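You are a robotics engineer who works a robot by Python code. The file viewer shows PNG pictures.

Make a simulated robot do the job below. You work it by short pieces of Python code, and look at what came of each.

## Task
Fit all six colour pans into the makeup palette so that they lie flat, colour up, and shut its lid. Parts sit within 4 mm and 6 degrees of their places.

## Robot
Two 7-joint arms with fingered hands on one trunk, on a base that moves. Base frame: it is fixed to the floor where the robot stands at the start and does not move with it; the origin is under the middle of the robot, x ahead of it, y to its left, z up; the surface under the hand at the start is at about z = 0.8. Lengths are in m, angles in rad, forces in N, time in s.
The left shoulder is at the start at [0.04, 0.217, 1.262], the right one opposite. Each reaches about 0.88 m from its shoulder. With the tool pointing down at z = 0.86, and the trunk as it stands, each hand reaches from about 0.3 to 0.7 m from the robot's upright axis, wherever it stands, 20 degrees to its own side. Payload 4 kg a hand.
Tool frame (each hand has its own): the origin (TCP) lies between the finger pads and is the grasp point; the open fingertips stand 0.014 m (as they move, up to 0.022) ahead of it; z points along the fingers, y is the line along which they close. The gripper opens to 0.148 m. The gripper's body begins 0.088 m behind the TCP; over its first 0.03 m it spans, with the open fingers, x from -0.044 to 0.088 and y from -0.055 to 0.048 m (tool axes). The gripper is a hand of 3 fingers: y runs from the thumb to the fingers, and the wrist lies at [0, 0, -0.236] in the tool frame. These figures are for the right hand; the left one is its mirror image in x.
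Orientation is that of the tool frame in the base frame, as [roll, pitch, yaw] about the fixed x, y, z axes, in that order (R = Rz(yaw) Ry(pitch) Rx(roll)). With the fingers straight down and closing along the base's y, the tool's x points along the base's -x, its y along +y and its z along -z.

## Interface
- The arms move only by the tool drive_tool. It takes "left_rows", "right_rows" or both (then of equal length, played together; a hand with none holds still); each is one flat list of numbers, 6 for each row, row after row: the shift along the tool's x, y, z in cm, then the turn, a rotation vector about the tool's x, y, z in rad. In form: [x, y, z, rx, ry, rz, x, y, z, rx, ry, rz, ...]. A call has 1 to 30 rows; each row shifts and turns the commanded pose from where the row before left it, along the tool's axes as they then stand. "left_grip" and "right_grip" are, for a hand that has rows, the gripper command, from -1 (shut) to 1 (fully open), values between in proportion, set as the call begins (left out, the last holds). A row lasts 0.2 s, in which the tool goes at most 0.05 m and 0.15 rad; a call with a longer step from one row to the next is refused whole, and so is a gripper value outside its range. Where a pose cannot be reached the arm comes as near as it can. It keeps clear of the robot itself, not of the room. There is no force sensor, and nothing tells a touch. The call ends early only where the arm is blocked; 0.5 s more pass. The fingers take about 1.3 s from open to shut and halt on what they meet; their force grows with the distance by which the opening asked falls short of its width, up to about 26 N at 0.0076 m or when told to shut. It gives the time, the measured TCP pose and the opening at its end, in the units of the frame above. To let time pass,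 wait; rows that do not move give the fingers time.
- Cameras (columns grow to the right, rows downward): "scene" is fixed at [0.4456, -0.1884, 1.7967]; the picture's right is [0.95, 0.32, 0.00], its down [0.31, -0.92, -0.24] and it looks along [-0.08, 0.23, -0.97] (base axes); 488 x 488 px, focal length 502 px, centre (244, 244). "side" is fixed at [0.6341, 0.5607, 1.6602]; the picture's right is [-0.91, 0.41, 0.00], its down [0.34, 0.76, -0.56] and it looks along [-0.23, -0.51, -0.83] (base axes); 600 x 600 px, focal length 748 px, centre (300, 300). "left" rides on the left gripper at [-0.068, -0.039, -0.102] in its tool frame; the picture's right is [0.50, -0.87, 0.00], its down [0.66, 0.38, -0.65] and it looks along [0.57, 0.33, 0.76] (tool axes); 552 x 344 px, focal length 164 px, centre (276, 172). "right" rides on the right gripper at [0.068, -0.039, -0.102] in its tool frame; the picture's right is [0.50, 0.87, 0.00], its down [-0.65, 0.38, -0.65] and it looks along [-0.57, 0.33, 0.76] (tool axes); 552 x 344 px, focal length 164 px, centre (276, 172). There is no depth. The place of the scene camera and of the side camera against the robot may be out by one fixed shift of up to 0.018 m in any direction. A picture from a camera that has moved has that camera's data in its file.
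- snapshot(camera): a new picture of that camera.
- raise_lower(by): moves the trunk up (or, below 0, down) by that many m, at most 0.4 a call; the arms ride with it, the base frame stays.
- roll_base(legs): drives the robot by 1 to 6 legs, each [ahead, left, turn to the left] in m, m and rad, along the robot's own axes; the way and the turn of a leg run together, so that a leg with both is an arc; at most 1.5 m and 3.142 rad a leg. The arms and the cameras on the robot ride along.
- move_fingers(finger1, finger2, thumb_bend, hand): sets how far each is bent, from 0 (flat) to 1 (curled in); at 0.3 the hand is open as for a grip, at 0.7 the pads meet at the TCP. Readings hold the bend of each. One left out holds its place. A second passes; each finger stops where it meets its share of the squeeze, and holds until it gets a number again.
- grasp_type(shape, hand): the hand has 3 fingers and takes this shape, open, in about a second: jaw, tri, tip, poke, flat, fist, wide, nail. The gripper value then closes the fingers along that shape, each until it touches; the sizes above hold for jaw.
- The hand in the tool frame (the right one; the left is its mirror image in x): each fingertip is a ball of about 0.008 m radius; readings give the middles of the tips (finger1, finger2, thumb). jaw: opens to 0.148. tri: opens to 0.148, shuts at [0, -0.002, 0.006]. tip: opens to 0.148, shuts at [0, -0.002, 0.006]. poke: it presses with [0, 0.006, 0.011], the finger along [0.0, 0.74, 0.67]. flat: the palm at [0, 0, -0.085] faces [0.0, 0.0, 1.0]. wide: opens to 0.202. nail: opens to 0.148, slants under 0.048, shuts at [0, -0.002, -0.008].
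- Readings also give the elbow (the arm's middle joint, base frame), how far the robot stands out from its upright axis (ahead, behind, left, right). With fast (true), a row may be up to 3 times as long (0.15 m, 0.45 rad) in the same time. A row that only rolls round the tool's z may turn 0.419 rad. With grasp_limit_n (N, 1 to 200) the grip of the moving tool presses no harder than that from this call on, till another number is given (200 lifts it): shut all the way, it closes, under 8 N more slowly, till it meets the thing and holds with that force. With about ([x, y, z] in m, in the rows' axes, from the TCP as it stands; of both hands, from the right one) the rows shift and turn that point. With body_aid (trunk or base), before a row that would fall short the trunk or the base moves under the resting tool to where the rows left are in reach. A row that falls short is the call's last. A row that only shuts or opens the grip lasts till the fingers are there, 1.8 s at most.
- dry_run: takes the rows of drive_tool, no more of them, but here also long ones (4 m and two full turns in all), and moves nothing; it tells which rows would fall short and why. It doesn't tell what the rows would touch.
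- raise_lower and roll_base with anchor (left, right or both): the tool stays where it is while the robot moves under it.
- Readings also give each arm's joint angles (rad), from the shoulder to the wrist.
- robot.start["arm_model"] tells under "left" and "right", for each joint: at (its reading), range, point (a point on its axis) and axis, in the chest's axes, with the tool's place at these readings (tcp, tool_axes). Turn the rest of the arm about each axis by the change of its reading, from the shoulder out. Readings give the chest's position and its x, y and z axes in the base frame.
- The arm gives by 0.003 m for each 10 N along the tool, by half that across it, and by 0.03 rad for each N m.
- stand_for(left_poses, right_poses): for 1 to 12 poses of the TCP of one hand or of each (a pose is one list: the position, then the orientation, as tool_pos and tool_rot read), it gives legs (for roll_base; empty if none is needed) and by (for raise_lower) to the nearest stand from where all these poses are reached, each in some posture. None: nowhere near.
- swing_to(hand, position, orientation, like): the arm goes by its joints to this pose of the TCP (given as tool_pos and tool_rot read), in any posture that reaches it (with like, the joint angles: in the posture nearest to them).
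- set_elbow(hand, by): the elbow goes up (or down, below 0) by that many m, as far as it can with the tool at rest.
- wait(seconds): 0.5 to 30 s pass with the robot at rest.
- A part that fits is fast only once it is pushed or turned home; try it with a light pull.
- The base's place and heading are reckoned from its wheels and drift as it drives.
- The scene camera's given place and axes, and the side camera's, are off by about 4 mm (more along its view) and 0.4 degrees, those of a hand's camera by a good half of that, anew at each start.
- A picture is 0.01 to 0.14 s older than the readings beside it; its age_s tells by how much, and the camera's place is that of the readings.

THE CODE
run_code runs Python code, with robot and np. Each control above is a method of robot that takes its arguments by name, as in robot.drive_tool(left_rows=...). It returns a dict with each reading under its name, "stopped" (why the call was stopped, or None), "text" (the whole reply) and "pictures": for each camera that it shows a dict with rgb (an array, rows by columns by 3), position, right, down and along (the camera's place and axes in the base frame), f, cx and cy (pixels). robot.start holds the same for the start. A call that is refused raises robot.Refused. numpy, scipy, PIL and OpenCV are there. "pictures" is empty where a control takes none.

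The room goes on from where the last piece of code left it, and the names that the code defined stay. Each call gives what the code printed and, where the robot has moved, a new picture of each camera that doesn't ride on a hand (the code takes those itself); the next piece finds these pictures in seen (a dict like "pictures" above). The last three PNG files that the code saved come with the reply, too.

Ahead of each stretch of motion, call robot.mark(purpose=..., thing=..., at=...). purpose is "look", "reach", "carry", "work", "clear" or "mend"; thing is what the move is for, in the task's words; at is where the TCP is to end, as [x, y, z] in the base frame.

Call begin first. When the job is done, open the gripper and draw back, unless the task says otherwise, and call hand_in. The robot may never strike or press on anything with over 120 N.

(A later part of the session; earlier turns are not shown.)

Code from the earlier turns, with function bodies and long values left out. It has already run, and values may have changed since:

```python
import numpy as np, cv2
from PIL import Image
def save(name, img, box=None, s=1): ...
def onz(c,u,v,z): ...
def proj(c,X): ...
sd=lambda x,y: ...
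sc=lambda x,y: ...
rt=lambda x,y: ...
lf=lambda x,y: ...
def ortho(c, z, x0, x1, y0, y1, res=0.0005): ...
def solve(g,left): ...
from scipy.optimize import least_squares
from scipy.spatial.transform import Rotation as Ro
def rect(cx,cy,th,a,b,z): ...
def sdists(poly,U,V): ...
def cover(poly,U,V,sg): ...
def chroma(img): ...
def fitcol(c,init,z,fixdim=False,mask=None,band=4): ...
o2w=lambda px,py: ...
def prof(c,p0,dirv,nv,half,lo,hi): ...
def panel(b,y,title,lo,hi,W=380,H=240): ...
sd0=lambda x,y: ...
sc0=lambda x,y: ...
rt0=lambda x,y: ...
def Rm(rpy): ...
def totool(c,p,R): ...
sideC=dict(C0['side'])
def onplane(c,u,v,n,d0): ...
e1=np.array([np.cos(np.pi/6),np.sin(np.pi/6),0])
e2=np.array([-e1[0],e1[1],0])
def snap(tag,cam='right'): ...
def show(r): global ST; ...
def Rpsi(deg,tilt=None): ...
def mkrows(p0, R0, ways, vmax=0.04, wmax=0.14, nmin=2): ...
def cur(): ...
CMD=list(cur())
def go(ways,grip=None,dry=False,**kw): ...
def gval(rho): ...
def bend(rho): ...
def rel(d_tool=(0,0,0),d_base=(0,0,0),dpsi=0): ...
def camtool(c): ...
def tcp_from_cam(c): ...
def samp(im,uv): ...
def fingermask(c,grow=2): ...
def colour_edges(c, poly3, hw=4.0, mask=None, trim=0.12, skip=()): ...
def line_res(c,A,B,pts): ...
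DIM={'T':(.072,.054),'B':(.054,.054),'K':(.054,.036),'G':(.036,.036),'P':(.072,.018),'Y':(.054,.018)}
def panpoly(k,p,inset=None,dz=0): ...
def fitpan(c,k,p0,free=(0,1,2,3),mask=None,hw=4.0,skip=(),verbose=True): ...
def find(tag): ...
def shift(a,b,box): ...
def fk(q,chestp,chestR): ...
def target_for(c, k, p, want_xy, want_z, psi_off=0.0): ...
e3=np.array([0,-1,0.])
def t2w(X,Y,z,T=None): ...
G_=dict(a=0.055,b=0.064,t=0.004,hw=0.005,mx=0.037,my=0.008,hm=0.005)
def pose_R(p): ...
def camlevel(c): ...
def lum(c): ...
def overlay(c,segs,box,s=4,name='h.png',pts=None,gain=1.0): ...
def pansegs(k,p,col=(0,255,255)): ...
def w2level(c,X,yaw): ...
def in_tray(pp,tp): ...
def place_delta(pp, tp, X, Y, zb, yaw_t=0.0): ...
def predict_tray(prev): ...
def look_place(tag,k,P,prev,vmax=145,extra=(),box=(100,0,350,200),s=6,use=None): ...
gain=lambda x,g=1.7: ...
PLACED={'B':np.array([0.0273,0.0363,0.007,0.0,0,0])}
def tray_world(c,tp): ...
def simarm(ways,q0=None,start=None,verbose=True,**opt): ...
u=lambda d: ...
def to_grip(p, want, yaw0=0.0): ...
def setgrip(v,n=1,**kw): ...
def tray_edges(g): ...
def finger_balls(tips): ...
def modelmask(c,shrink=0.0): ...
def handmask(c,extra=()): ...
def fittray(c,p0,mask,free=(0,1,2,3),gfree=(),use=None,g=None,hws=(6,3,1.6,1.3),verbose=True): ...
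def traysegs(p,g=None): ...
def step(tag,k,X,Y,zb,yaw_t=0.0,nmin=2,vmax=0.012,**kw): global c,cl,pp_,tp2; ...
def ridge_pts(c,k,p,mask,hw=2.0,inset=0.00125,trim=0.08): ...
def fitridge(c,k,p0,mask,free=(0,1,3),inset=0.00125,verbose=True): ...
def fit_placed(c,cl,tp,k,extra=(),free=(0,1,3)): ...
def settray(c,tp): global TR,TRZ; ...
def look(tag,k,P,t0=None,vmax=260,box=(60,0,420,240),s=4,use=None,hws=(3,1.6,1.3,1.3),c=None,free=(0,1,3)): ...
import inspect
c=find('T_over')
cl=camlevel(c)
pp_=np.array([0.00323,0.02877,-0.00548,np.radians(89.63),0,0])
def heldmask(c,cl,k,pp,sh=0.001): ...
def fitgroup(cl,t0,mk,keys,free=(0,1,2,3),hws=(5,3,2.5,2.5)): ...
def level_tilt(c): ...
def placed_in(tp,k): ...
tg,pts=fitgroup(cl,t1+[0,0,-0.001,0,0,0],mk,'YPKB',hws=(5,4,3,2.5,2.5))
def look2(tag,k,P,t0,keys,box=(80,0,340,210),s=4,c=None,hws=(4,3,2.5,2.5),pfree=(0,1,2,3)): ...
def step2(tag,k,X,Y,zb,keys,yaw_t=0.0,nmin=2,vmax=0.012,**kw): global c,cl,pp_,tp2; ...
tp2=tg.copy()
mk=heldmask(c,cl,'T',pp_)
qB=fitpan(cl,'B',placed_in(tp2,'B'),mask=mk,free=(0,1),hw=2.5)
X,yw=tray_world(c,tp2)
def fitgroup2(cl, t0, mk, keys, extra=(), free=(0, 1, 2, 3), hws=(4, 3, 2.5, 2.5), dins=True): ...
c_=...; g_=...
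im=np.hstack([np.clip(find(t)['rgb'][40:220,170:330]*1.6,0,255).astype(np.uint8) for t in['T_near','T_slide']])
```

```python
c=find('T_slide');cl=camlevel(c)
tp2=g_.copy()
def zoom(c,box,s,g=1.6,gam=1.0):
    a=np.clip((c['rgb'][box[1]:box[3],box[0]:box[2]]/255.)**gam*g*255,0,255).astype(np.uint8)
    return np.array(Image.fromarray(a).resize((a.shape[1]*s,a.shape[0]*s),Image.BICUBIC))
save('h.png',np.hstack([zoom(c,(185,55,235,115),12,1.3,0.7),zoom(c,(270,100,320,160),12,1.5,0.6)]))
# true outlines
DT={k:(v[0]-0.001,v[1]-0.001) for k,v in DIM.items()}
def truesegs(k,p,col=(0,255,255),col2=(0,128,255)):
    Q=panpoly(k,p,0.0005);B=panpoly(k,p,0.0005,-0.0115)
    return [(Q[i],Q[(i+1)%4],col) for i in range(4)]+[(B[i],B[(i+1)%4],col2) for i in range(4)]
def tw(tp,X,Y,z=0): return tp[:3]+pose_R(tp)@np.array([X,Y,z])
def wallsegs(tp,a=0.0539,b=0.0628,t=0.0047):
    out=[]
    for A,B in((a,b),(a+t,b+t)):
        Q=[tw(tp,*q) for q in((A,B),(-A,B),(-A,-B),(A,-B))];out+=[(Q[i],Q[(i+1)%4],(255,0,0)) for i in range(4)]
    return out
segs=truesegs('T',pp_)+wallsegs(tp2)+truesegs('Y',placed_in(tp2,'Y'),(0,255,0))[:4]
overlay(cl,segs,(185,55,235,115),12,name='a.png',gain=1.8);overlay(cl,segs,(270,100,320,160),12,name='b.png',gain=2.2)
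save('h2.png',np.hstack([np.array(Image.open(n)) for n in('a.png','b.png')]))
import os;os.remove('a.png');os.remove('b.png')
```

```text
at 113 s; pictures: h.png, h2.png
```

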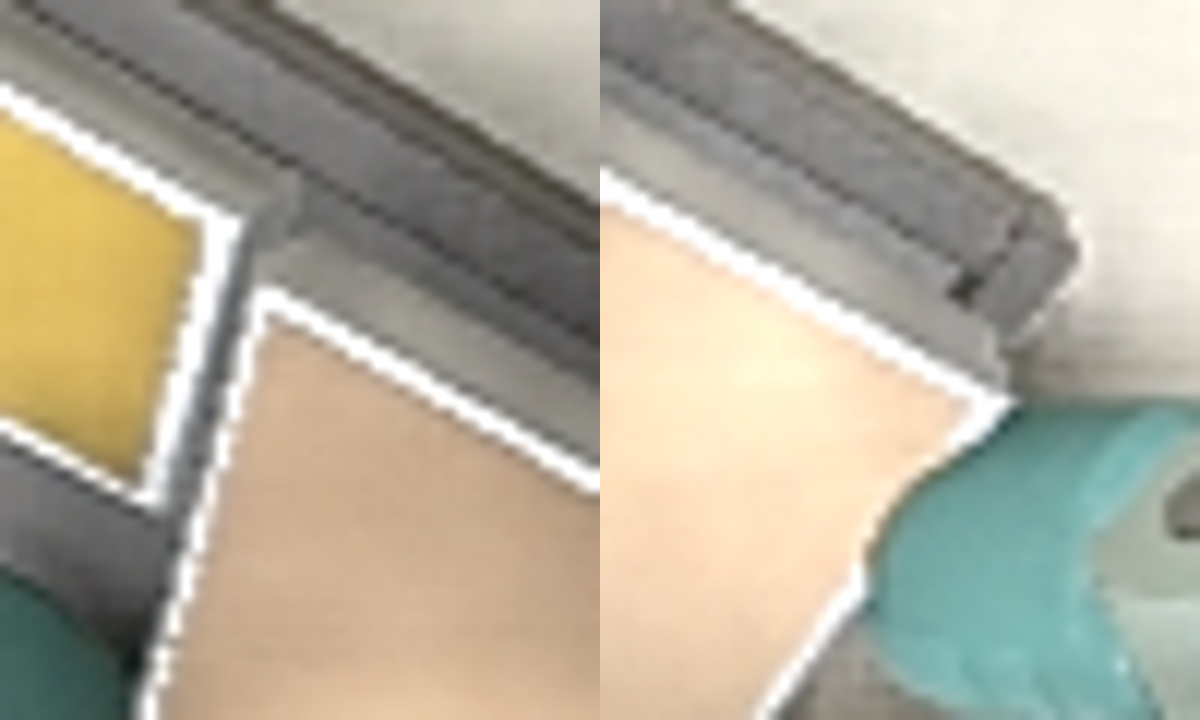

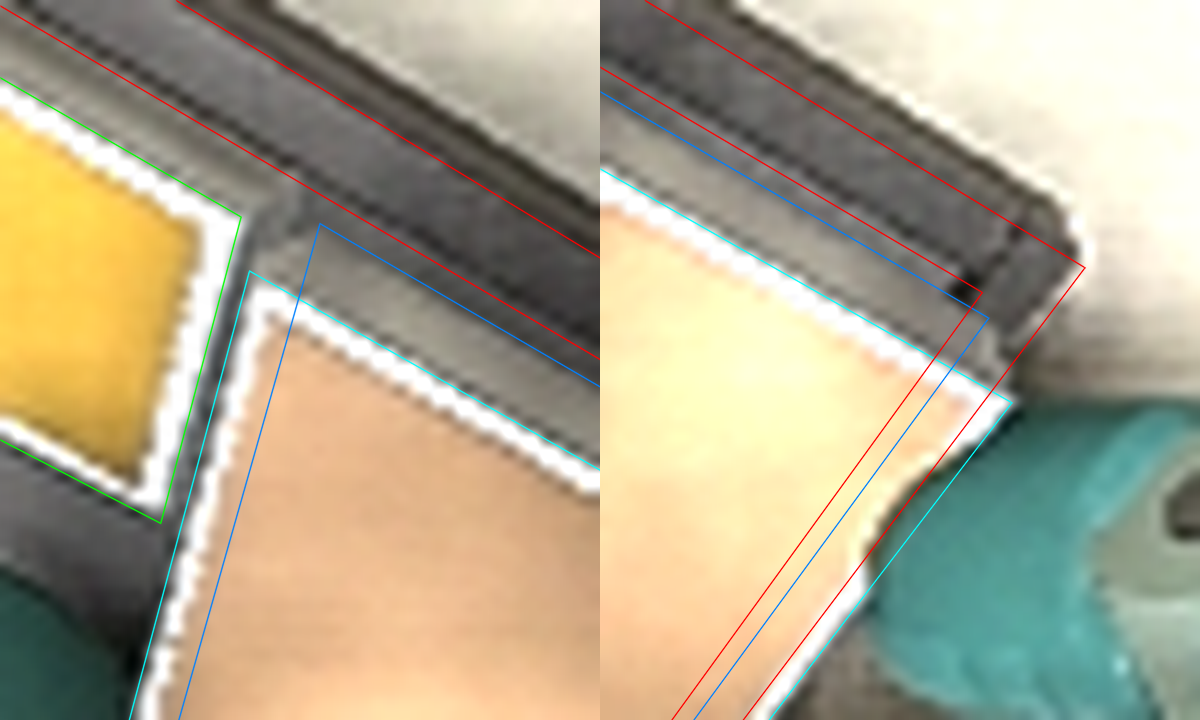

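```python
PLACED['B'][0]=0.0265
prev=(CMD[0].copy(),CMD[1].copy(),tp2.copy())
go([rel(d_base=(-0.0002,-0.0018,0))],vmax=0.002,nmin=2)
def relook(tag,prev,k='T',keys='YPKB',extra=[('B',0)]):
    global c,cl,pp_,tp2
    c=snap(tag);cl=camlevel(c)
    if k:
        p1=fitpan(cl,k,pp_,mask=fingermask(c) if k!='G' else modelmask(c,0.001),free=(0,1,2,3));p2=fitridge(cl,k,p1,modelmask(c,0.0035),free=(0,1,2,3));pp_=(p1+p2)/2
    mk=heldmask(c,cl,k,pp_)
    tp2,PL=fitgroup2(cl,np.r_[predict_tray(prev)[:4],level_tilt(c)],mk,keys,extra=extra)
    if k:
        d,yaw=in_tray(pp_,tp2);print('=>',k,'X,Y,bottom',d*1000-[0,0,11.5],'yaw %.2f'%yaw)
    print('tray',tray_world(c,tp2))
relook('T_slide2',prev)
save('h.png',np.hstack([zoom(c,(185,55,235,115),12,1.3,0.7),zoom(c,(270,100,320,160),12,1.5,0.6)]))
```

```text
t 113.8 stopped None pos [0.4483 0.374  0.8299] psi 89.74 z axis [ 0.      0.0006 -1.    ]
  bend [0.62, 0.63, 0.38] gap 0.0708 rho [22.3826 21.9672 72.1136] z [5.9 6.6 6.4]
  q [1.023, 0.339, -1.393, 1.618, -2.705, 1.913, 2.641] elbow [0.4488, 0.0944, 1.0829] chest z 1.2626
  rows 2 err mm [-1.4925  0.1261 -2.1604] rot deg [ 0.034  -0.0002  0.1453]
T xyz mm [ 2.96 29.1  -6.05] yaw,tx,ty deg [89.82  0.    0.  ] n [42 13 54 23] rms px 0.54
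T ridge xyz [ 3.23 28.78 -5.55] yaw,tx,ty [89.63  0.    0.  ] {0: (57, -0.16), 1: (15, 0.4), 2: (92, -0.05), 3: (40, 0.06)}
group xyz [-22.89  55.34 -18.41] [179.55  -0.04   0.08] {'BX': 26.65}
=> T X,Y,bottom [-26.1708  26.1993   1.1295] yaw 0.18
tray (array([0.4713, 0.3192, 0.8105]), np.float64(-0.013790540195065032))
at 114 s; pictures: scene, side, h.png
```

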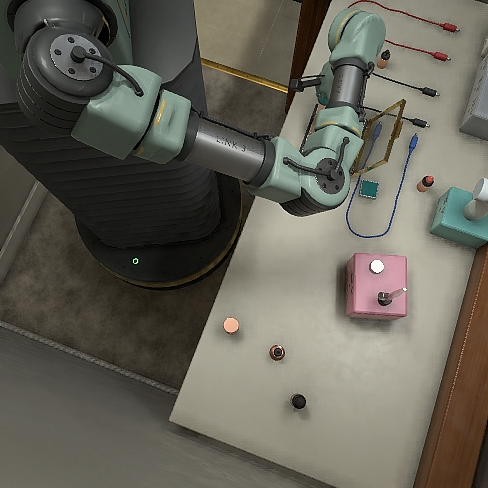

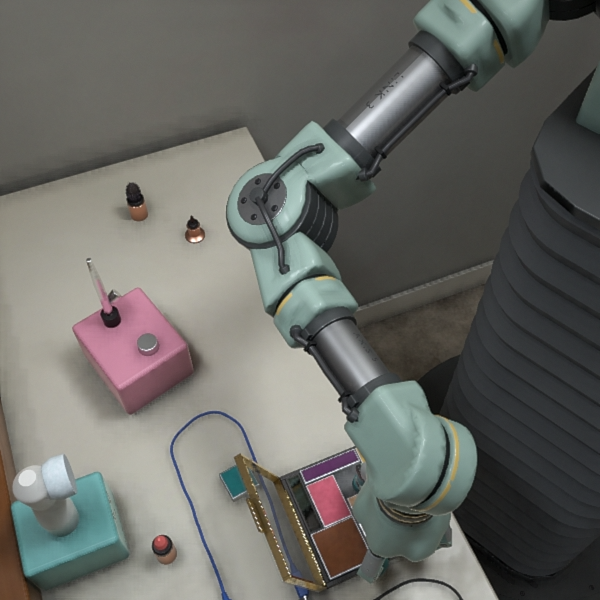

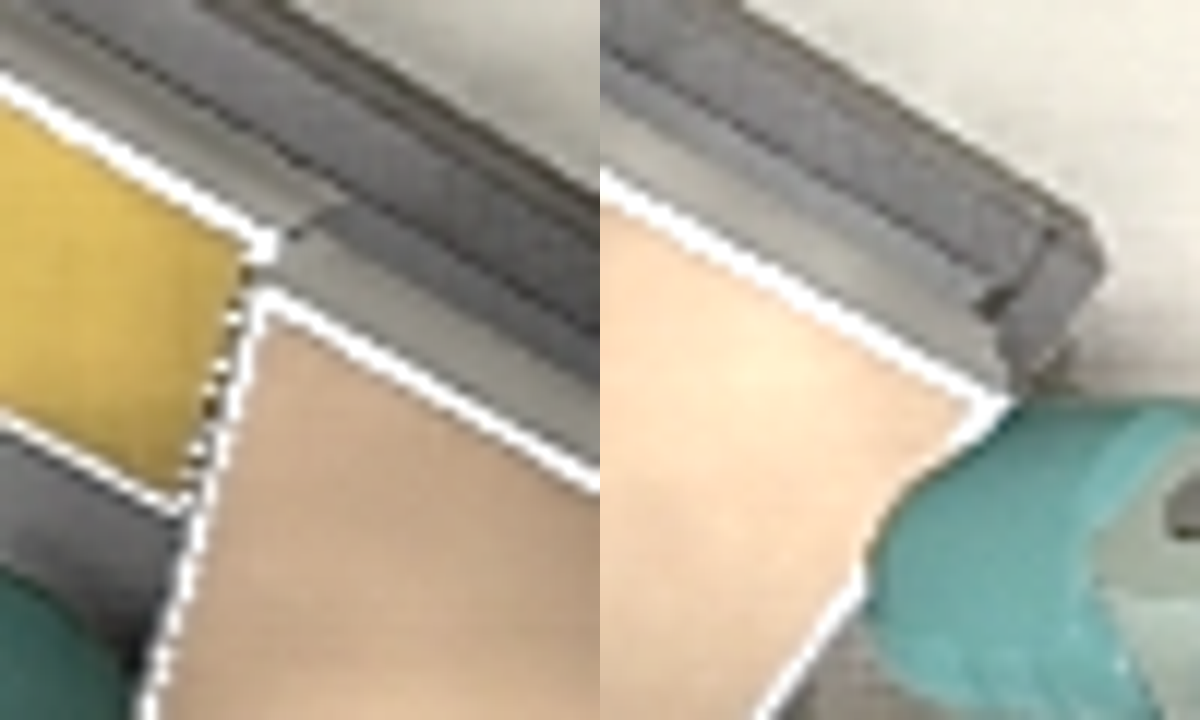

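```python
prev=(CMD[0].copy(),CMD[1].copy(),tp2.copy())
go([rel(d_base=(-0.0003,0.0003,-0.0033))],vmax=0.002,nmin=2)
relook('T_set',prev)
save('h.png',np.hstack([zoom(c,(185,55,235,115),12,1.3,0.7),zoom(c,(270,100,320,160),12,1.5,0.6)]))
save('h2.png',zoom(c,(80,0,340,210),4,1.3))
```

```text
t 114.8 stopped None pos [0.4499 0.377  0.8266] psi 89.74 z axis [-0.001   0.0006 -1.    ]
  bend [0.62, 0.63, 0.38] gap 0.0708 rho [22.3826 21.9672 72.1136] z [5.9 6.6 6.4]
  q [1.018, 0.337, -1.393, 1.609, -2.707, 1.906, 2.637] elbow [0.4477, 0.0922, 1.0813] chest z 1.2626
  rows 3 err mm [ 0.4075  2.8261 -2.1604] rot deg [0.0343 0.0571 0.1452]
T xyz mm [ 2.99 29.07 -6.04] yaw,tx,ty deg [89.79  0.    0.  ] n [42 13 54 22] rms px 0.53
T ridge xyz [ 3.27 28.81 -5.58] yaw,tx,ty [89.56  0.    0.  ] {0: (58, -0.17), 1: (18, 0.37), 2: (92, -0.05), 3: (38, 0.08)}
group xyz [-22.42  55.12 -15.72] [179.55  -0.03   0.02] {'BX': 26.94}
=> T X,Y,bottom [-25.7478  25.9836  -1.589 ] yaw 0.13
tray (array([0.4713, 0.319 , 0.8116]), np.float64(-0.013276242632026201))
at 115 s; pictures: scene, side, h.png, h2.png
```

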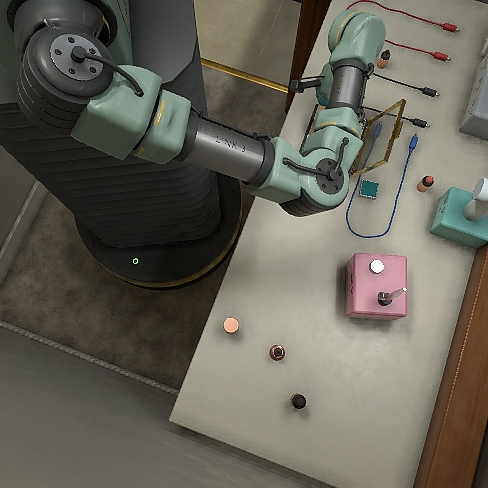

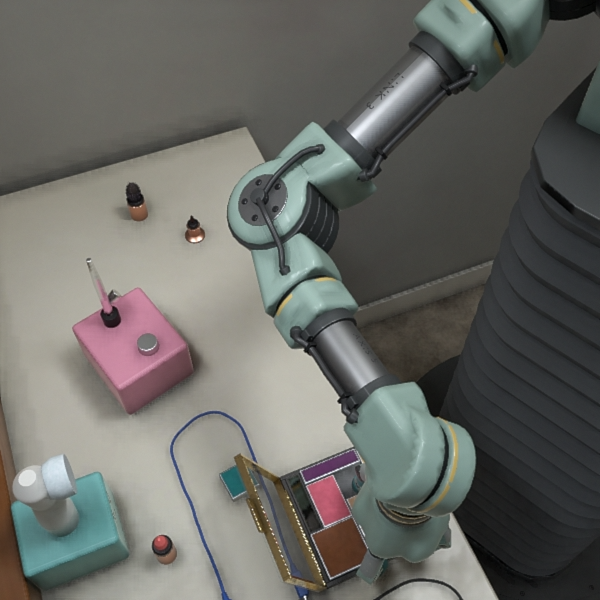

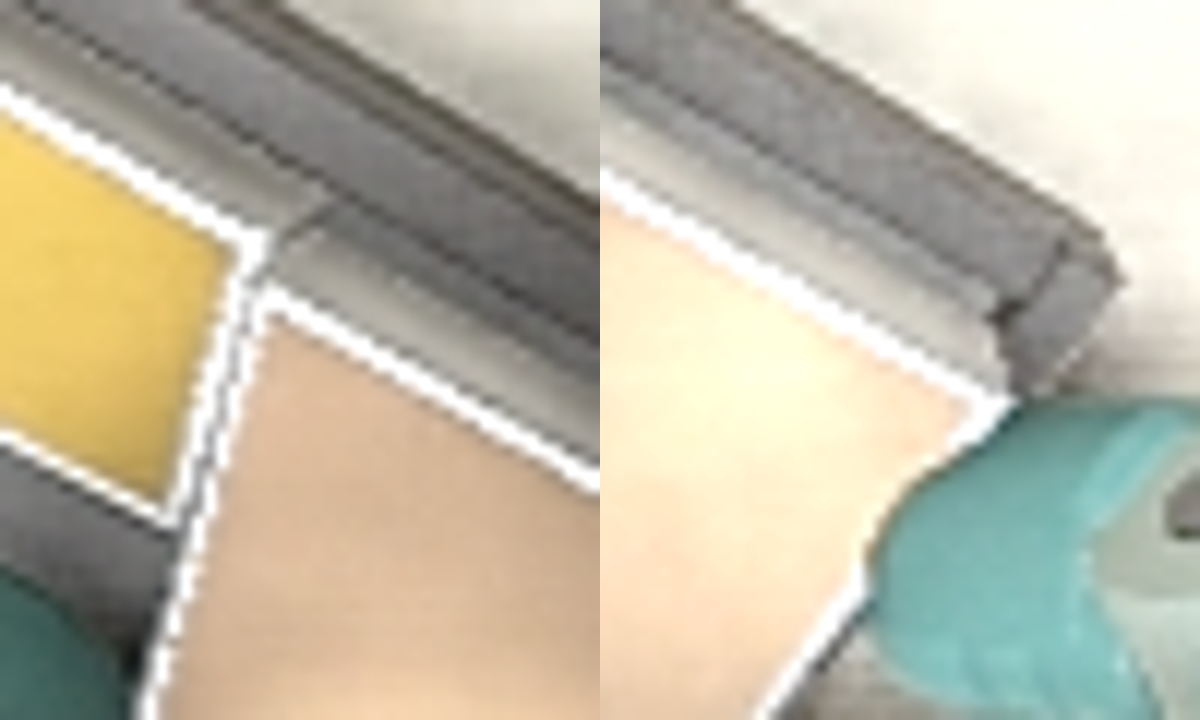

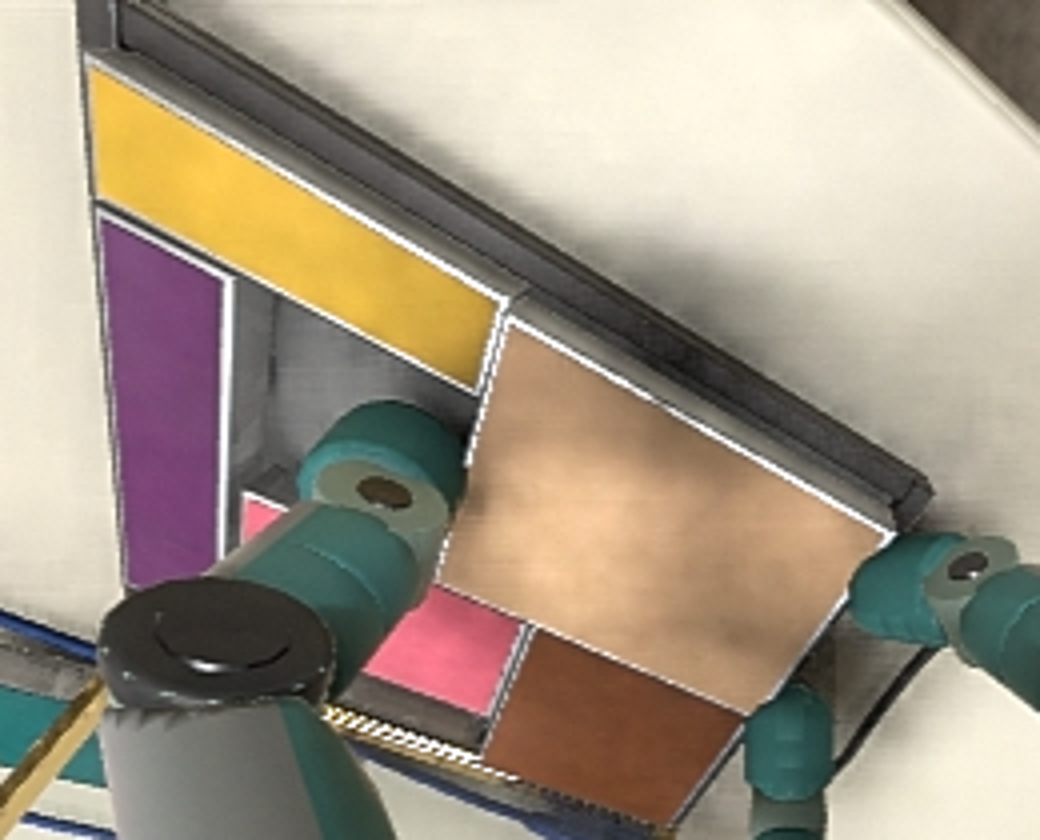

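```python
robot.mark(purpose='clear',thing='tan colour pan',at=[float(x) for x in CMD[0]])
r=robot.move_fingers(finger1=0.595,finger2=0.595,thumb_bend=0.345,hand='right');show(r)
prev=(CMD[0].copy(),CMD[1].copy(),tp2.copy())
PLACED['B'][0]=0.027
PLACED['T']=np.array([-0.026,0.026,0.007,np.pi/2,0,0])
relook('T_rel',prev,k=None,keys='YPKBT',extra=[('B',0),('T',0),('T',1),('T',2),('T',3)])
save('h2.png',zoom(c,(80,0,340,210),4,1.3))
```

```text
t 116.2 stopped None pos [0.4499 0.377  0.8261] psi 89.74 z axis [ 0.      0.0006 -1.    ]
  bend [0.59, 0.59, 0.35] gap 0.0825 rho [27.7318 28.6623 79.8003] z [6.3 5.6 4.8]
  q [1.018, 0.337, -1.395, 1.609, -2.707, 1.906, 2.637] elbow [0.4477, 0.0922, 1.0813] chest z 1.2626
group xyz [-22.53  55.38 -15.3 ] [179.49  -0.04   0.01] {'BX': 27.45, 'TX': -25.85, 'TY': 26.76, 'TZ': 6.32, 'Ta': 90.54}
tray (array([0.4714, 0.3188, 0.8116]), np.float64(-0.013572818129925453))
at 116 s; pictures: scene, side, h2.png
```

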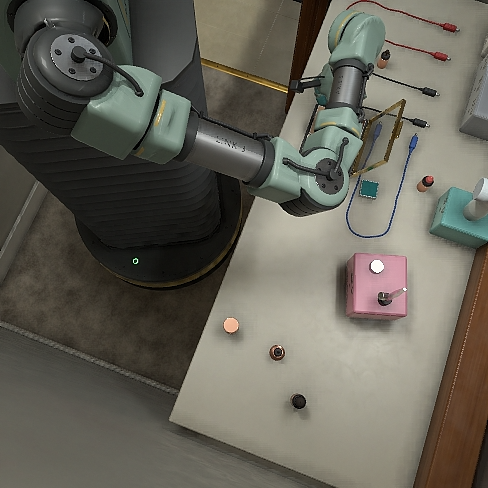

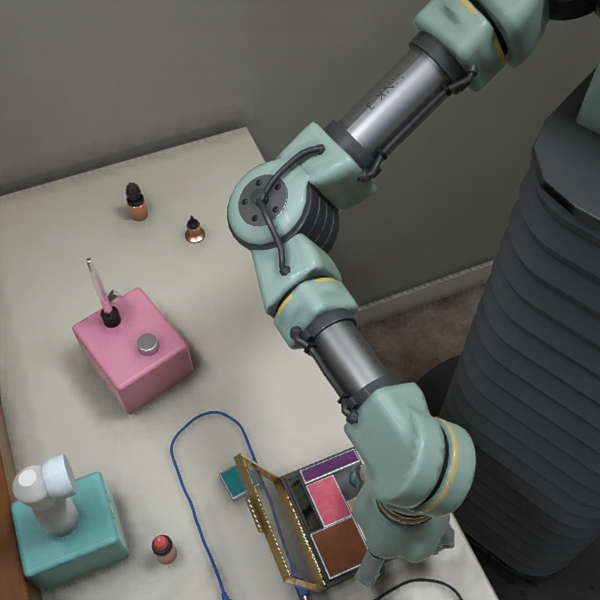

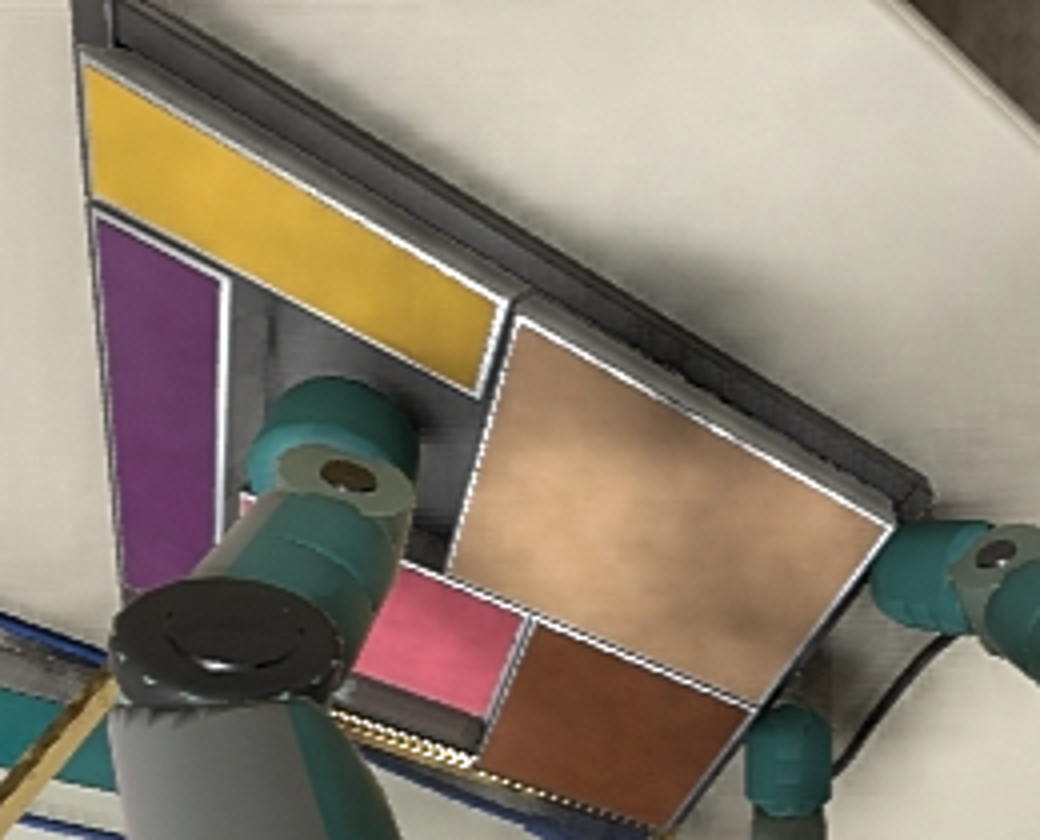

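```python
PLACED['T']=np.array([-0.02585,0.02676,0.007,np.pi/2,0,0]);PLACED['B'][0]=0.0273
def back(cl,tp,uv,z=0.007):
    R=pose_R(tp);d=cl['right']*(uv[:,:1]-cl['cx'])/cl['f']+cl['down']*(uv[:,1:2]-cl['cy'])/cl['f']+cl['along']
    o=R.T@(cl['position']-tp[:3]);d=d@R
    return (o+d*((z-o[2])/d[:,2:3]))[:,:2]*1000
def edges_in_tray(c,cl,tp,keys,mk=None):
    mk=modelmask(c,0.002) if mk is None else mk
    for k in keys:
        E=ridge_pts(cl,k,placed_in(tp,k),mk,1.3);C=colour_edges(cl,panpoly(k,placed_in(tp,k)),2.5,mk)
        for nm,D in(('ridge',E),('colour',C)):
            s=''
            if not len(D): continue
            for j in sorted(set(D[:,0].astype(int))):
                P=back(cl,tp,D[D[:,0]==j][:,1:3])
                if len(P)<4: continue
                ax=0 if P[:,0].std()<P[:,1].std() else 1
                f=np.polyfit(P[:,1-ax],P[:,ax],1)
                s+=' | %s=%.2f (%d, %.0f..%.0f, %.1f deg)'%('XY'[ax],np.median(P[:,ax]),len(P),P[:,1-ax].min(),P[:,1-ax].max(),np.degrees(f[0]))
            print(k,nm,s)
tp2,pts=fitgroup(cl,tp2,modelmask(c,0.001),'YPKBT',hws=(2.5,2.5))
edges_in_tray(c,cl,tp2,'YPKTB')
settray(c,tp2)
```

```text
group xyz [-22.43  55.34 -15.34] [179.62  -0.04   0.01]
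    Y {0: (59, -0.3), 1: (15, -0.08), 2: (53, -0.31), 3: (11, -0.12)}
    P {0: (18, -0.69), 1: (16, 0.41), 2: (46, -0.07)}
    K {0: (17, 0.01), 2: (9, -0.23), 3: (13, -0.32)}
    B {0: (17, 0.58), 1: (29, 0.43), 2: (19, -0.31), 3: (24, -0.09)}
    T {0: (53, -0.04), 1: (32, 0.15), 2: (42, 0.46), 3: (23, 0.14)}
Y ridge  | X=-52.49 (102, -58..-14, 0.6 deg) | X=-36.97 (91, -58..-14, 0.4 deg) | Y=-10.22 (19, -51..-38, -0.7 deg)
Y colour  | X=-51.72 (59, -55..-17, 0.4 deg) | Y=-61.09 (15, -50..-39, -0.4 deg) | X=-37.45 (53, -55..-17, -0.0 deg) | Y=-11.09 (11, -50..-39, -0.2 deg)
P ridge  | Y=-45.71 (36, -30..-1, 0.0 deg) | X=-34.86 (30, -61..-48, 0.3 deg)
P colour  | Y=-46.93 (22, -27..-0, 0.1 deg) | X=-34.19 (16, -60..-49, 0.2 deg) | Y=-61.24 (46, -26..25, 0.0 deg)
K ridge  | X=1.16 (31, -16..4, -0.2 deg) | Y=8.75 (21, 5..32, -0.3 deg)
K colour  | X=2.36 (18, -16..2, 1.1 deg) | X=34.54 (11, -10..2, -0.1 deg) | Y=8.01 (13, 6..30, 0.1 deg)
T ridge  | X=-51.64 (86, -2..56, -0.3 deg) | Y=-7.47 (56, -48..-4, 0.3 deg) | X=1.07 (71, -3..56, -0.2 deg) | Y=60.95 (32, -42..-4, -0.0 deg)
T colour  | X=-50.83 (53, 1..53, -0.3 deg) | Y=-7.09 (32, -45..-7, 0.1 deg) | X=-1.39 (42, 1..52, -0.8 deg) | Y=60.57 (25, -42..-7, 0.5 deg)
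B ridge  | Y=61.51 (30, 7..49, 0.0 deg) | X=1.04 (50, 15..58, -0.2 deg) | Y=10.49 (10, 37..49, -2.5 deg) | X=54.85 (20, 15..35, -0.8 deg)
B colour  | Y=60.81 (18, 8..46, 0.1 deg) | X=2.86 (29, 18..56, -0.2 deg) | Y=11.29 (19, 8..46, -0.2 deg) | X=52.37 (24, 18..56, 0.2 deg)
tray world [0.4713 0.3189 0.8116] -0.6406594848384504
at 116 s; pictures: none, as the robot has not moved
```

```python
s1=robot.snapshot(camera='scene')['pictures']['scene'];s2=robot.snapshot(camera='side')['pictures']['side']
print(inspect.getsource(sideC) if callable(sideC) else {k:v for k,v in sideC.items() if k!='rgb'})
save('sc.png',s1['rgb'],(320,80,488,260),6);save('sd.png',s2['rgb'],(0,380,340,600),4)
save('h.png',zoom(find('T_rel'),(0,60,330,344),4,1.2))
```

```text
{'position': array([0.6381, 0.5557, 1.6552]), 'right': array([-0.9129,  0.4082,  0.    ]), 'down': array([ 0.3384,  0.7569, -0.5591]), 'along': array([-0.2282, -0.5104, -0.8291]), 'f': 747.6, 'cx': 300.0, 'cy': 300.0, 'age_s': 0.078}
at 116 s; pictures: sc.png, sd.png, h.png
```

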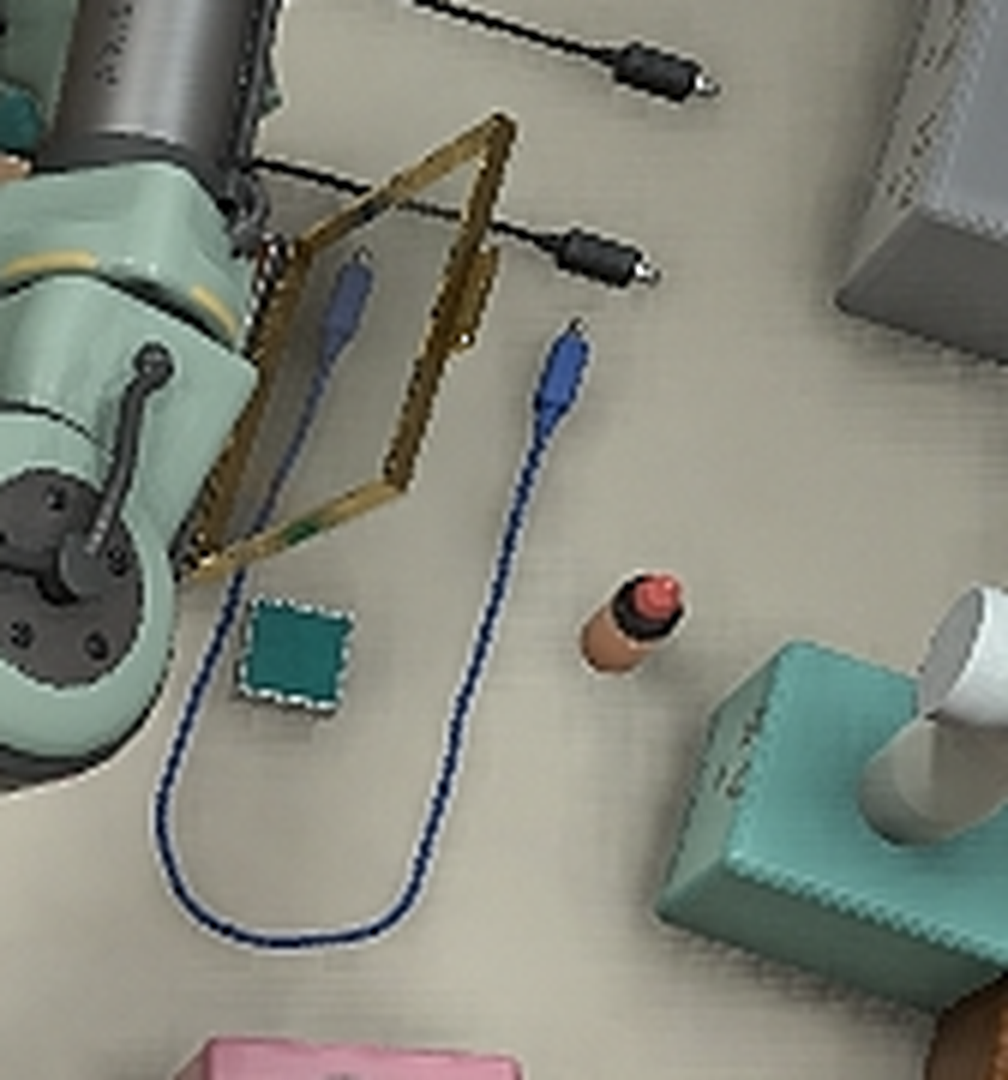

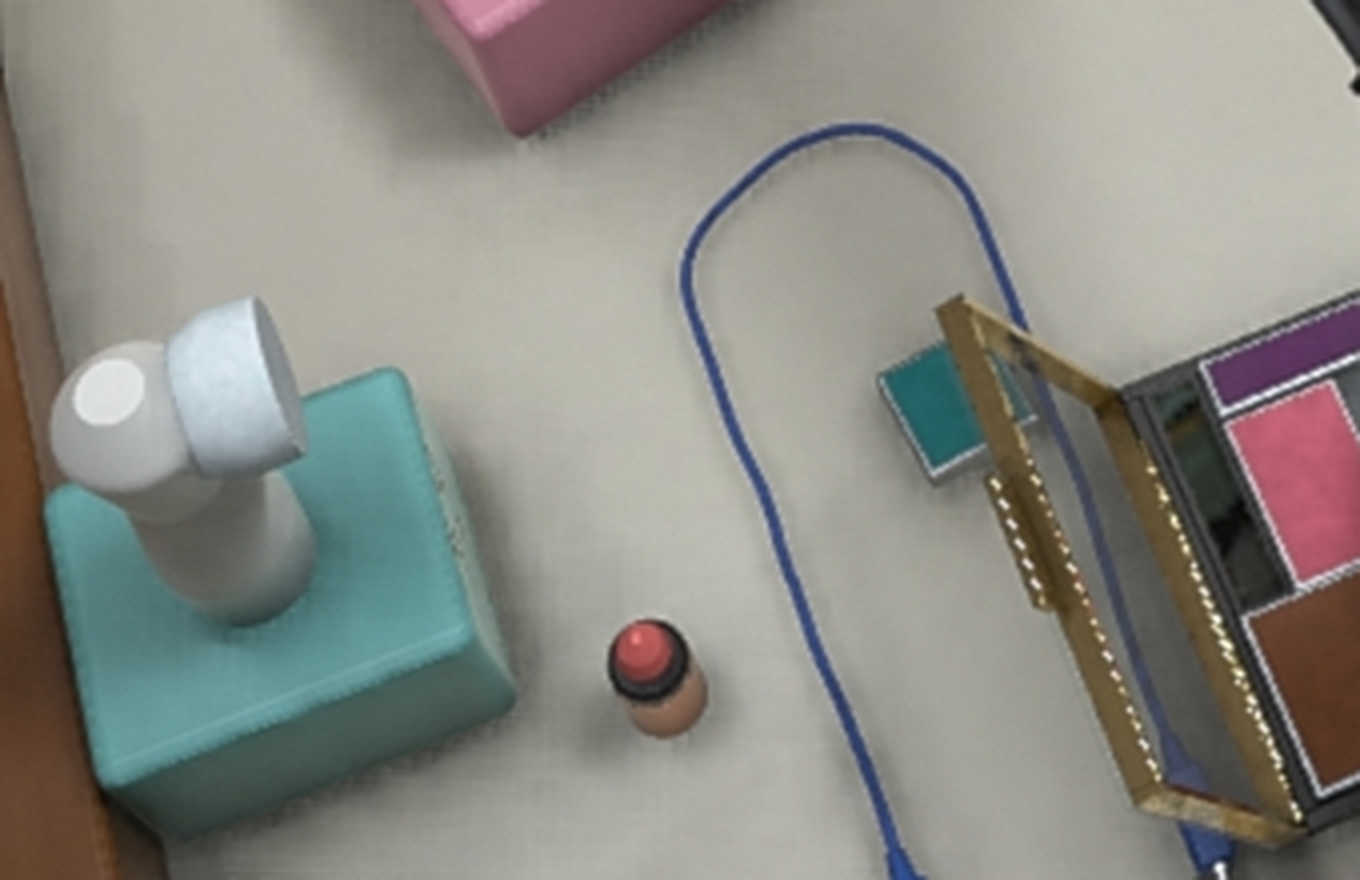

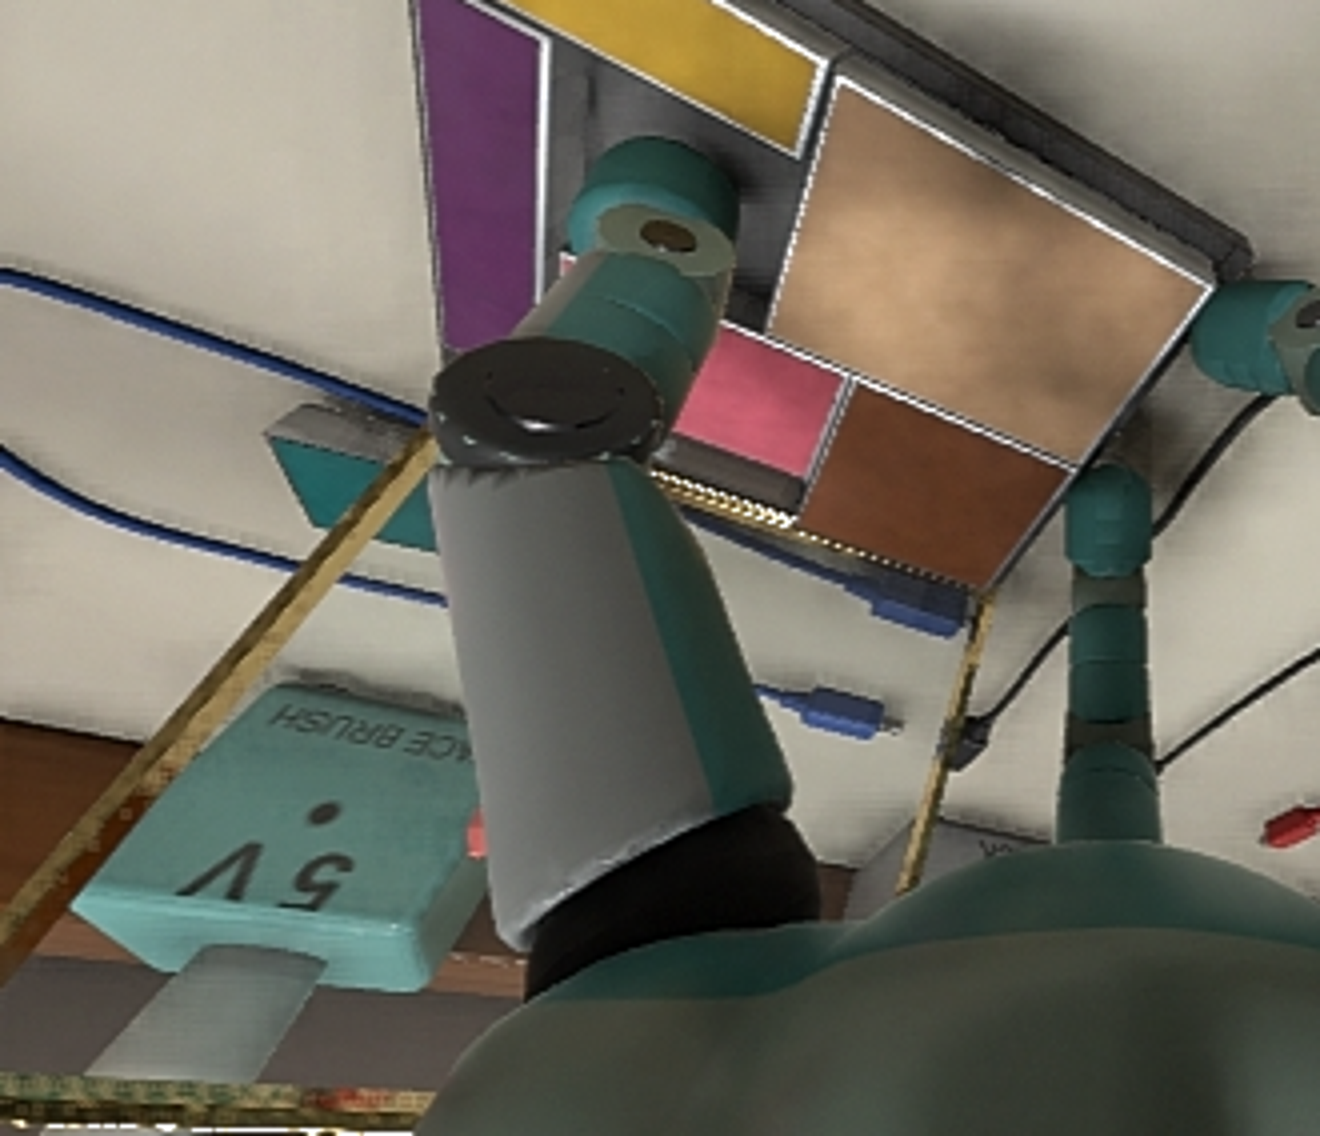

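```python
sdp=lambda a,b:np.array([a/4,380+b/4]);scp=lambda a,b:np.array([320+a/6,80+b/6])
ZT=0.8112
known=[((1225,420),(35.7,-43.5)),((1297,590),(35.7,9.5)),((1332,380),(0.7,-43.5)),((1200,365),(34.9,-62.7)),((1243,615),(53.8,10)),((1320,797),(53.8,63))]
D=np.array([t2w(X/1e3,Y/1e3,ZT+.007)-onz(s2,*sdp(*p),ZT+.007) if len(inspect.signature(onz).parameters)==4 else t2w(X/1e3,Y/1e3,ZT+.007)-onz(s2,sdp(*p),ZT+.007) for p,(X,Y) in known]);print(D*1000)
S2=dict(s2);S2['position']=np.array(s2['position'])+D.mean(0)
ONZ=(lambda c,p,z:onz(c,p[0],p[1],z)) if len(inspect.signature(onz).parameters)==4 else onz
Gs=np.array([ONZ(S2,sdp(*p),0.8135) for p in((878,378),(930,478),(1035,420))]);print('G side',Gs,(Gs[0]+Gs[2])/2)
Gc=np.array([ONZ(s1,scp(*p),0.8135) for p in((252,598),(354,611),(338,713),(237,697))]);print('G scene',Gc,Gc.mean(0))
S1=dict(s1);S1['position']=np.array(s1['position'])+((Gs[0]+Gs[2])/2-Gc.mean(0))
def tri2(ca,pa,cb,pb):
    A=np.zeros((3,3));b=np.zeros(3)
    for c_,p in((ca,pa),(cb,pb)):
        d=np.array(c_['right'])*(p[0]-c_['cx'])/c_['f']+np.array(c_['down'])*(p[1]-c_['cy'])/c_['f']+np.array(c_['along']);d/=np.linalg.norm(d);M=np.eye(3)-np.outer(d,d);A+=M;b+=M@np.array(c_['position'])
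    X=np.linalg.solve(A,b);return X,np.linalg.norm(proj(ca,X)-pa)
for nm,a,b in(('top right inner',(962,295),(388,482)),('top right outer',(936,312),(408,487)),('top left inner',(1165,783),(497,114)),('top left outer',(1135,803),(517,122)),('brush face',(278,375),(955,650)),('tab right',(992,478),(470,345)),('tab left',(1040,608),(497,250)),('lipstick',(645,650),(660,592))):
    print(nm,tri2(S2,sdp(*a),S1,scp(*b)))
print('cable',[np.round(ONZ(S2,sdp(*p),0.804)[:2],3).tolist() for p in((1060,440),(1020,320),(990,245),(965,185),(900,137),(850,128),(780,155),(710,215),(686,275),(705,350),(765,490))])
print('lid bottom',[ONZ(S2,sdp(*p),ZT) for p in((1303,828),(1118,388))],t2w(0.0586,0.0675,ZT),t2w(0.0586,-0.0675,ZT))
```

```text
[[ 4.7495 -7.5112  0.    ]
 [ 3.4425 -7.904   0.    ]
 [ 3.4034 -8.883   0.    ]
 [ 3.9183 -8.464   0.    ]
 [ 4.7405 -7.7781  0.    ]
 [ 3.9681 -8.0433  0.    ]]
G side [[0.5932 0.2194 0.8135]
 [0.5901 0.2538 0.8135]
 [0.5558 0.2501 0.8135]] [0.5745 0.2347 0.8135]
G scene [[0.555  0.2553 0.8135]
 [0.5898 0.2621 0.8135]
 [0.5943 0.2241 0.8135]
 [0.5598 0.2186 0.8135]] [0.5747 0.24   0.8135]
top right inner (array([0.5717, 0.2508, 0.9247]), np.float64(0.5321446622448274))
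top right outer (array([0.5789, 0.2519, 0.923 ]), np.float64(0.04892489280775312))
top left inner (array([0.5725, 0.3851, 0.9253]), np.float64(0.1642860718173427))
top left outer (array([0.5801, 0.3859, 0.9228]), np.float64(0.3442583757554238))
brush face (array([0.7322, 0.2253, 0.9785]), np.float64(0.34017376799524063))
tab right (array([0.5833, 0.3011, 0.9301]), np.float64(0.6819611786906276))
tab left (array([0.5839, 0.3359, 0.9294]), np.float64(0.008682291280227976))
lipstick (array([0.6793, 0.2795, 0.8503]), np.float64(0.25939515598899904))
cable [[0.55, 0.255], [0.547, 0.216], [0.546, 0.19], [0.546, 0.168], [0.559, 0.145], [0.572, 0.135], [0.595, 0.135], [0.621, 0.145], [0.635, 0.161], [0.637, 0.186], [0.635, 0.234]]
lid bottom [array([0.5326, 0.3852, 0.8112]), array([0.5295, 0.2503, 0.8112])] [0.5306 0.3857 0.8112] [0.5291 0.2507 0.8112]
at 116 s; pictures: none, as the robot has not moved
```

```python
HG=np.array([0.5298,0.318,0.8112]);LID=dict(ang=np.radians(110),L=0.121,w=0.0678,d=0.0085)
def lid_dist(P,ang=None,HG_=None):
    a=LID['ang'] if ang is None else ang;H=HG if HG_ is None else HG_
    s=np.array([-np.cos(a),0,np.sin(a)]);n=np.array([np.sin(a),0,np.cos(a)])
    Q=P-H;q=np.stack([Q@s-LID['L']/2,Q[:,1],Q@n-LID['d']/2],1);e=np.abs(q)-[LID['L']/2,LID['w'],LID['d']/2]
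    return np.linalg.norm(np.clip(e,0,None),axis=1)+np.minimum(e.max(1),0)
def hand_balls(rp,rt,z=0.006):
    tips=np.array([e1*rp,e2*rp,e3*rt])+[0,0,z]
    F=finger_balls(tips)
    body=[[0.04*np.cos(a),0.04*np.sin(a)-0.003,zz,0.012] for a in np.linspace(0,2*np.pi,24,endpoint=False) for zz in np.arange(-0.098,-0.17,-0.01)]
    wrist=[[0,0,zz,0.062] for zz in(-0.2,-0.236,-0.26)]
    cam=[[0.0682,-0.0394,-0.108,0.022],[0.06,-0.035,-0.13,0.016],[0.045,-0.026,-0.15,0.016]]
    return dict(f1=F[:27],f2=F[27:54],thumb=F[54:],body=np.array(body),wrist=np.array(wrist),cam=np.array(cam)),tips
def clear(pos,R,rp,rt,ang=None):
    Bs,tips=hand_balls(rp,rt);out={}
    for k,B in Bs.items():
        W=pos+B[:,:3]@R.T
        out[k]=(lid_dist(W,ang)-B[:,3]).min()
        out['brush']=min(out.get('brush',1),(np.linalg.norm(W-[0.752,0.225,0.978],axis=1)-B[:,3]-0.032).min())
        out['lip']=min(out.get('lip',1),(np.linalg.norm(W-[0.679,0.28,0.843],axis=1)-B[:,3]-0.013).min())
    T=pos+tips@R.T
    return {k:int(round(v*1000)) for k,v in out.items()},np.round((T[:,2]-0.008-0.801)*1000,1)
print(e1,e2,e3)
GC=np.array([0.5745,0.2350]);gy=6.0
tipH=np.r_[GC+0.0290*u(90+gy),0.8125]
def hookpose(phi,lean,pitch,rt,tip=tipH):
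    R=Ro.from_rotvec(np.radians(lean)*np.r_[u(phi),0]).as_matrix()@Ro.from_rotvec(np.radians(pitch)*np.r_[u(phi+90),0]).as_matrix()@Rpsi(phi+180)
    return tip-R@np.array([0,-rt,0.006]),R
for phi in(96,106,116):
  for lean in(0,8,12):
    for rt in(0.082,):
        p,R=hookpose(phi,lean,1.0,rt)
        print(phi,lean,rt,p,clear(p,R,0.014,rt),clear(p+[0,0,0.014],R,0.014,rt)[0]['thumb'])
```

```text
[0.866 0.5   0.   ] [-0.866  0.5    0.   ] [ 0. -1.  0.]
96 0 0.082 [0.58   0.1824 0.8199] ({'f1': 73, 'brush': 66, 'lip': 69, 'f2': 70, 'thumb': 0, 'body': 11, 'wrist': 53, 'cam': 45}, array([5.1, 5.1, 3.5])) -5
96 8 0.082 [0.5811 0.1825 0.8199] ({'f1': 78, 'brush': 57, 'lip': 55, 'f2': 70, 'thumb': 7, 'body': 12, 'wrist': 55, 'cam': 60}, array([3.4, 6.7, 3.5])) 2
96 12 0.082 [0.5816 0.1826 0.8198] ({'f1': 79, 'brush': 45, 'lip': 48, 'f2': 70, 'thumb': 11, 'body': 13, 'wrist': 57, 'cam': 67}, array([2.5, 7.5, 3.5])) 6
106 0 0.082 [0.594  0.1851 0.8199] ({'f1': 73, 'brush': 63, 'lip': 62, 'f2': 74, 'thumb': 2, 'body': 10, 'wrist': 53, 'cam': 48}, array([5.1, 5.1, 3.5])) -3
106 8 0.082 [0.595  0.1854 0.8199] ({'f1': 79, 'brush': 46, 'lip': 47, 'f2': 71, 'thumb': 9, 'body': 12, 'wrist': 56, 'cam': 62}, array([3.4, 6.7, 3.5])) 4
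106 12 0.082 [0.5955 0.1856 0.8198] ({'f1': 82, 'brush': 32, 'lip': 40, 'f2': 70, 'thumb': 13, 'body': 13, 'wrist': 57, 'cam': 69}, array([2.5, 7.5, 3.5])) 8
116 0 0.082 [0.6074 0.1902 0.8199] ({'f1': 74, 'brush': 61, 'lip': 57, 'f2': 74, 'thumb': 4, 'body': 10, 'wrist': 54, 'cam': 50}, array([5.1, 5.1, 3.5])) 0
116 8 0.082 [0.6083 0.1907 0.8199] ({'f1': 79, 'brush': 34, 'lip': 42, 'f2': 70, 'thumb': 11, 'body': 12, 'wrist': 56, 'cam': 63}, array([3.4, 6.7, 3.5])) 6
116 12 0.082 [0.6088 0.1909 0.8198] ({'f1': 83, 'brush': 20, 'lip': 34, 'f2': 69, 'thumb': 14, 'body': 14, 'wrist': 58, 'cam': 70}, array([2.5, 7.5, 3.5])) 9
at 116 s; pictures: none, as the robot has not moved
```

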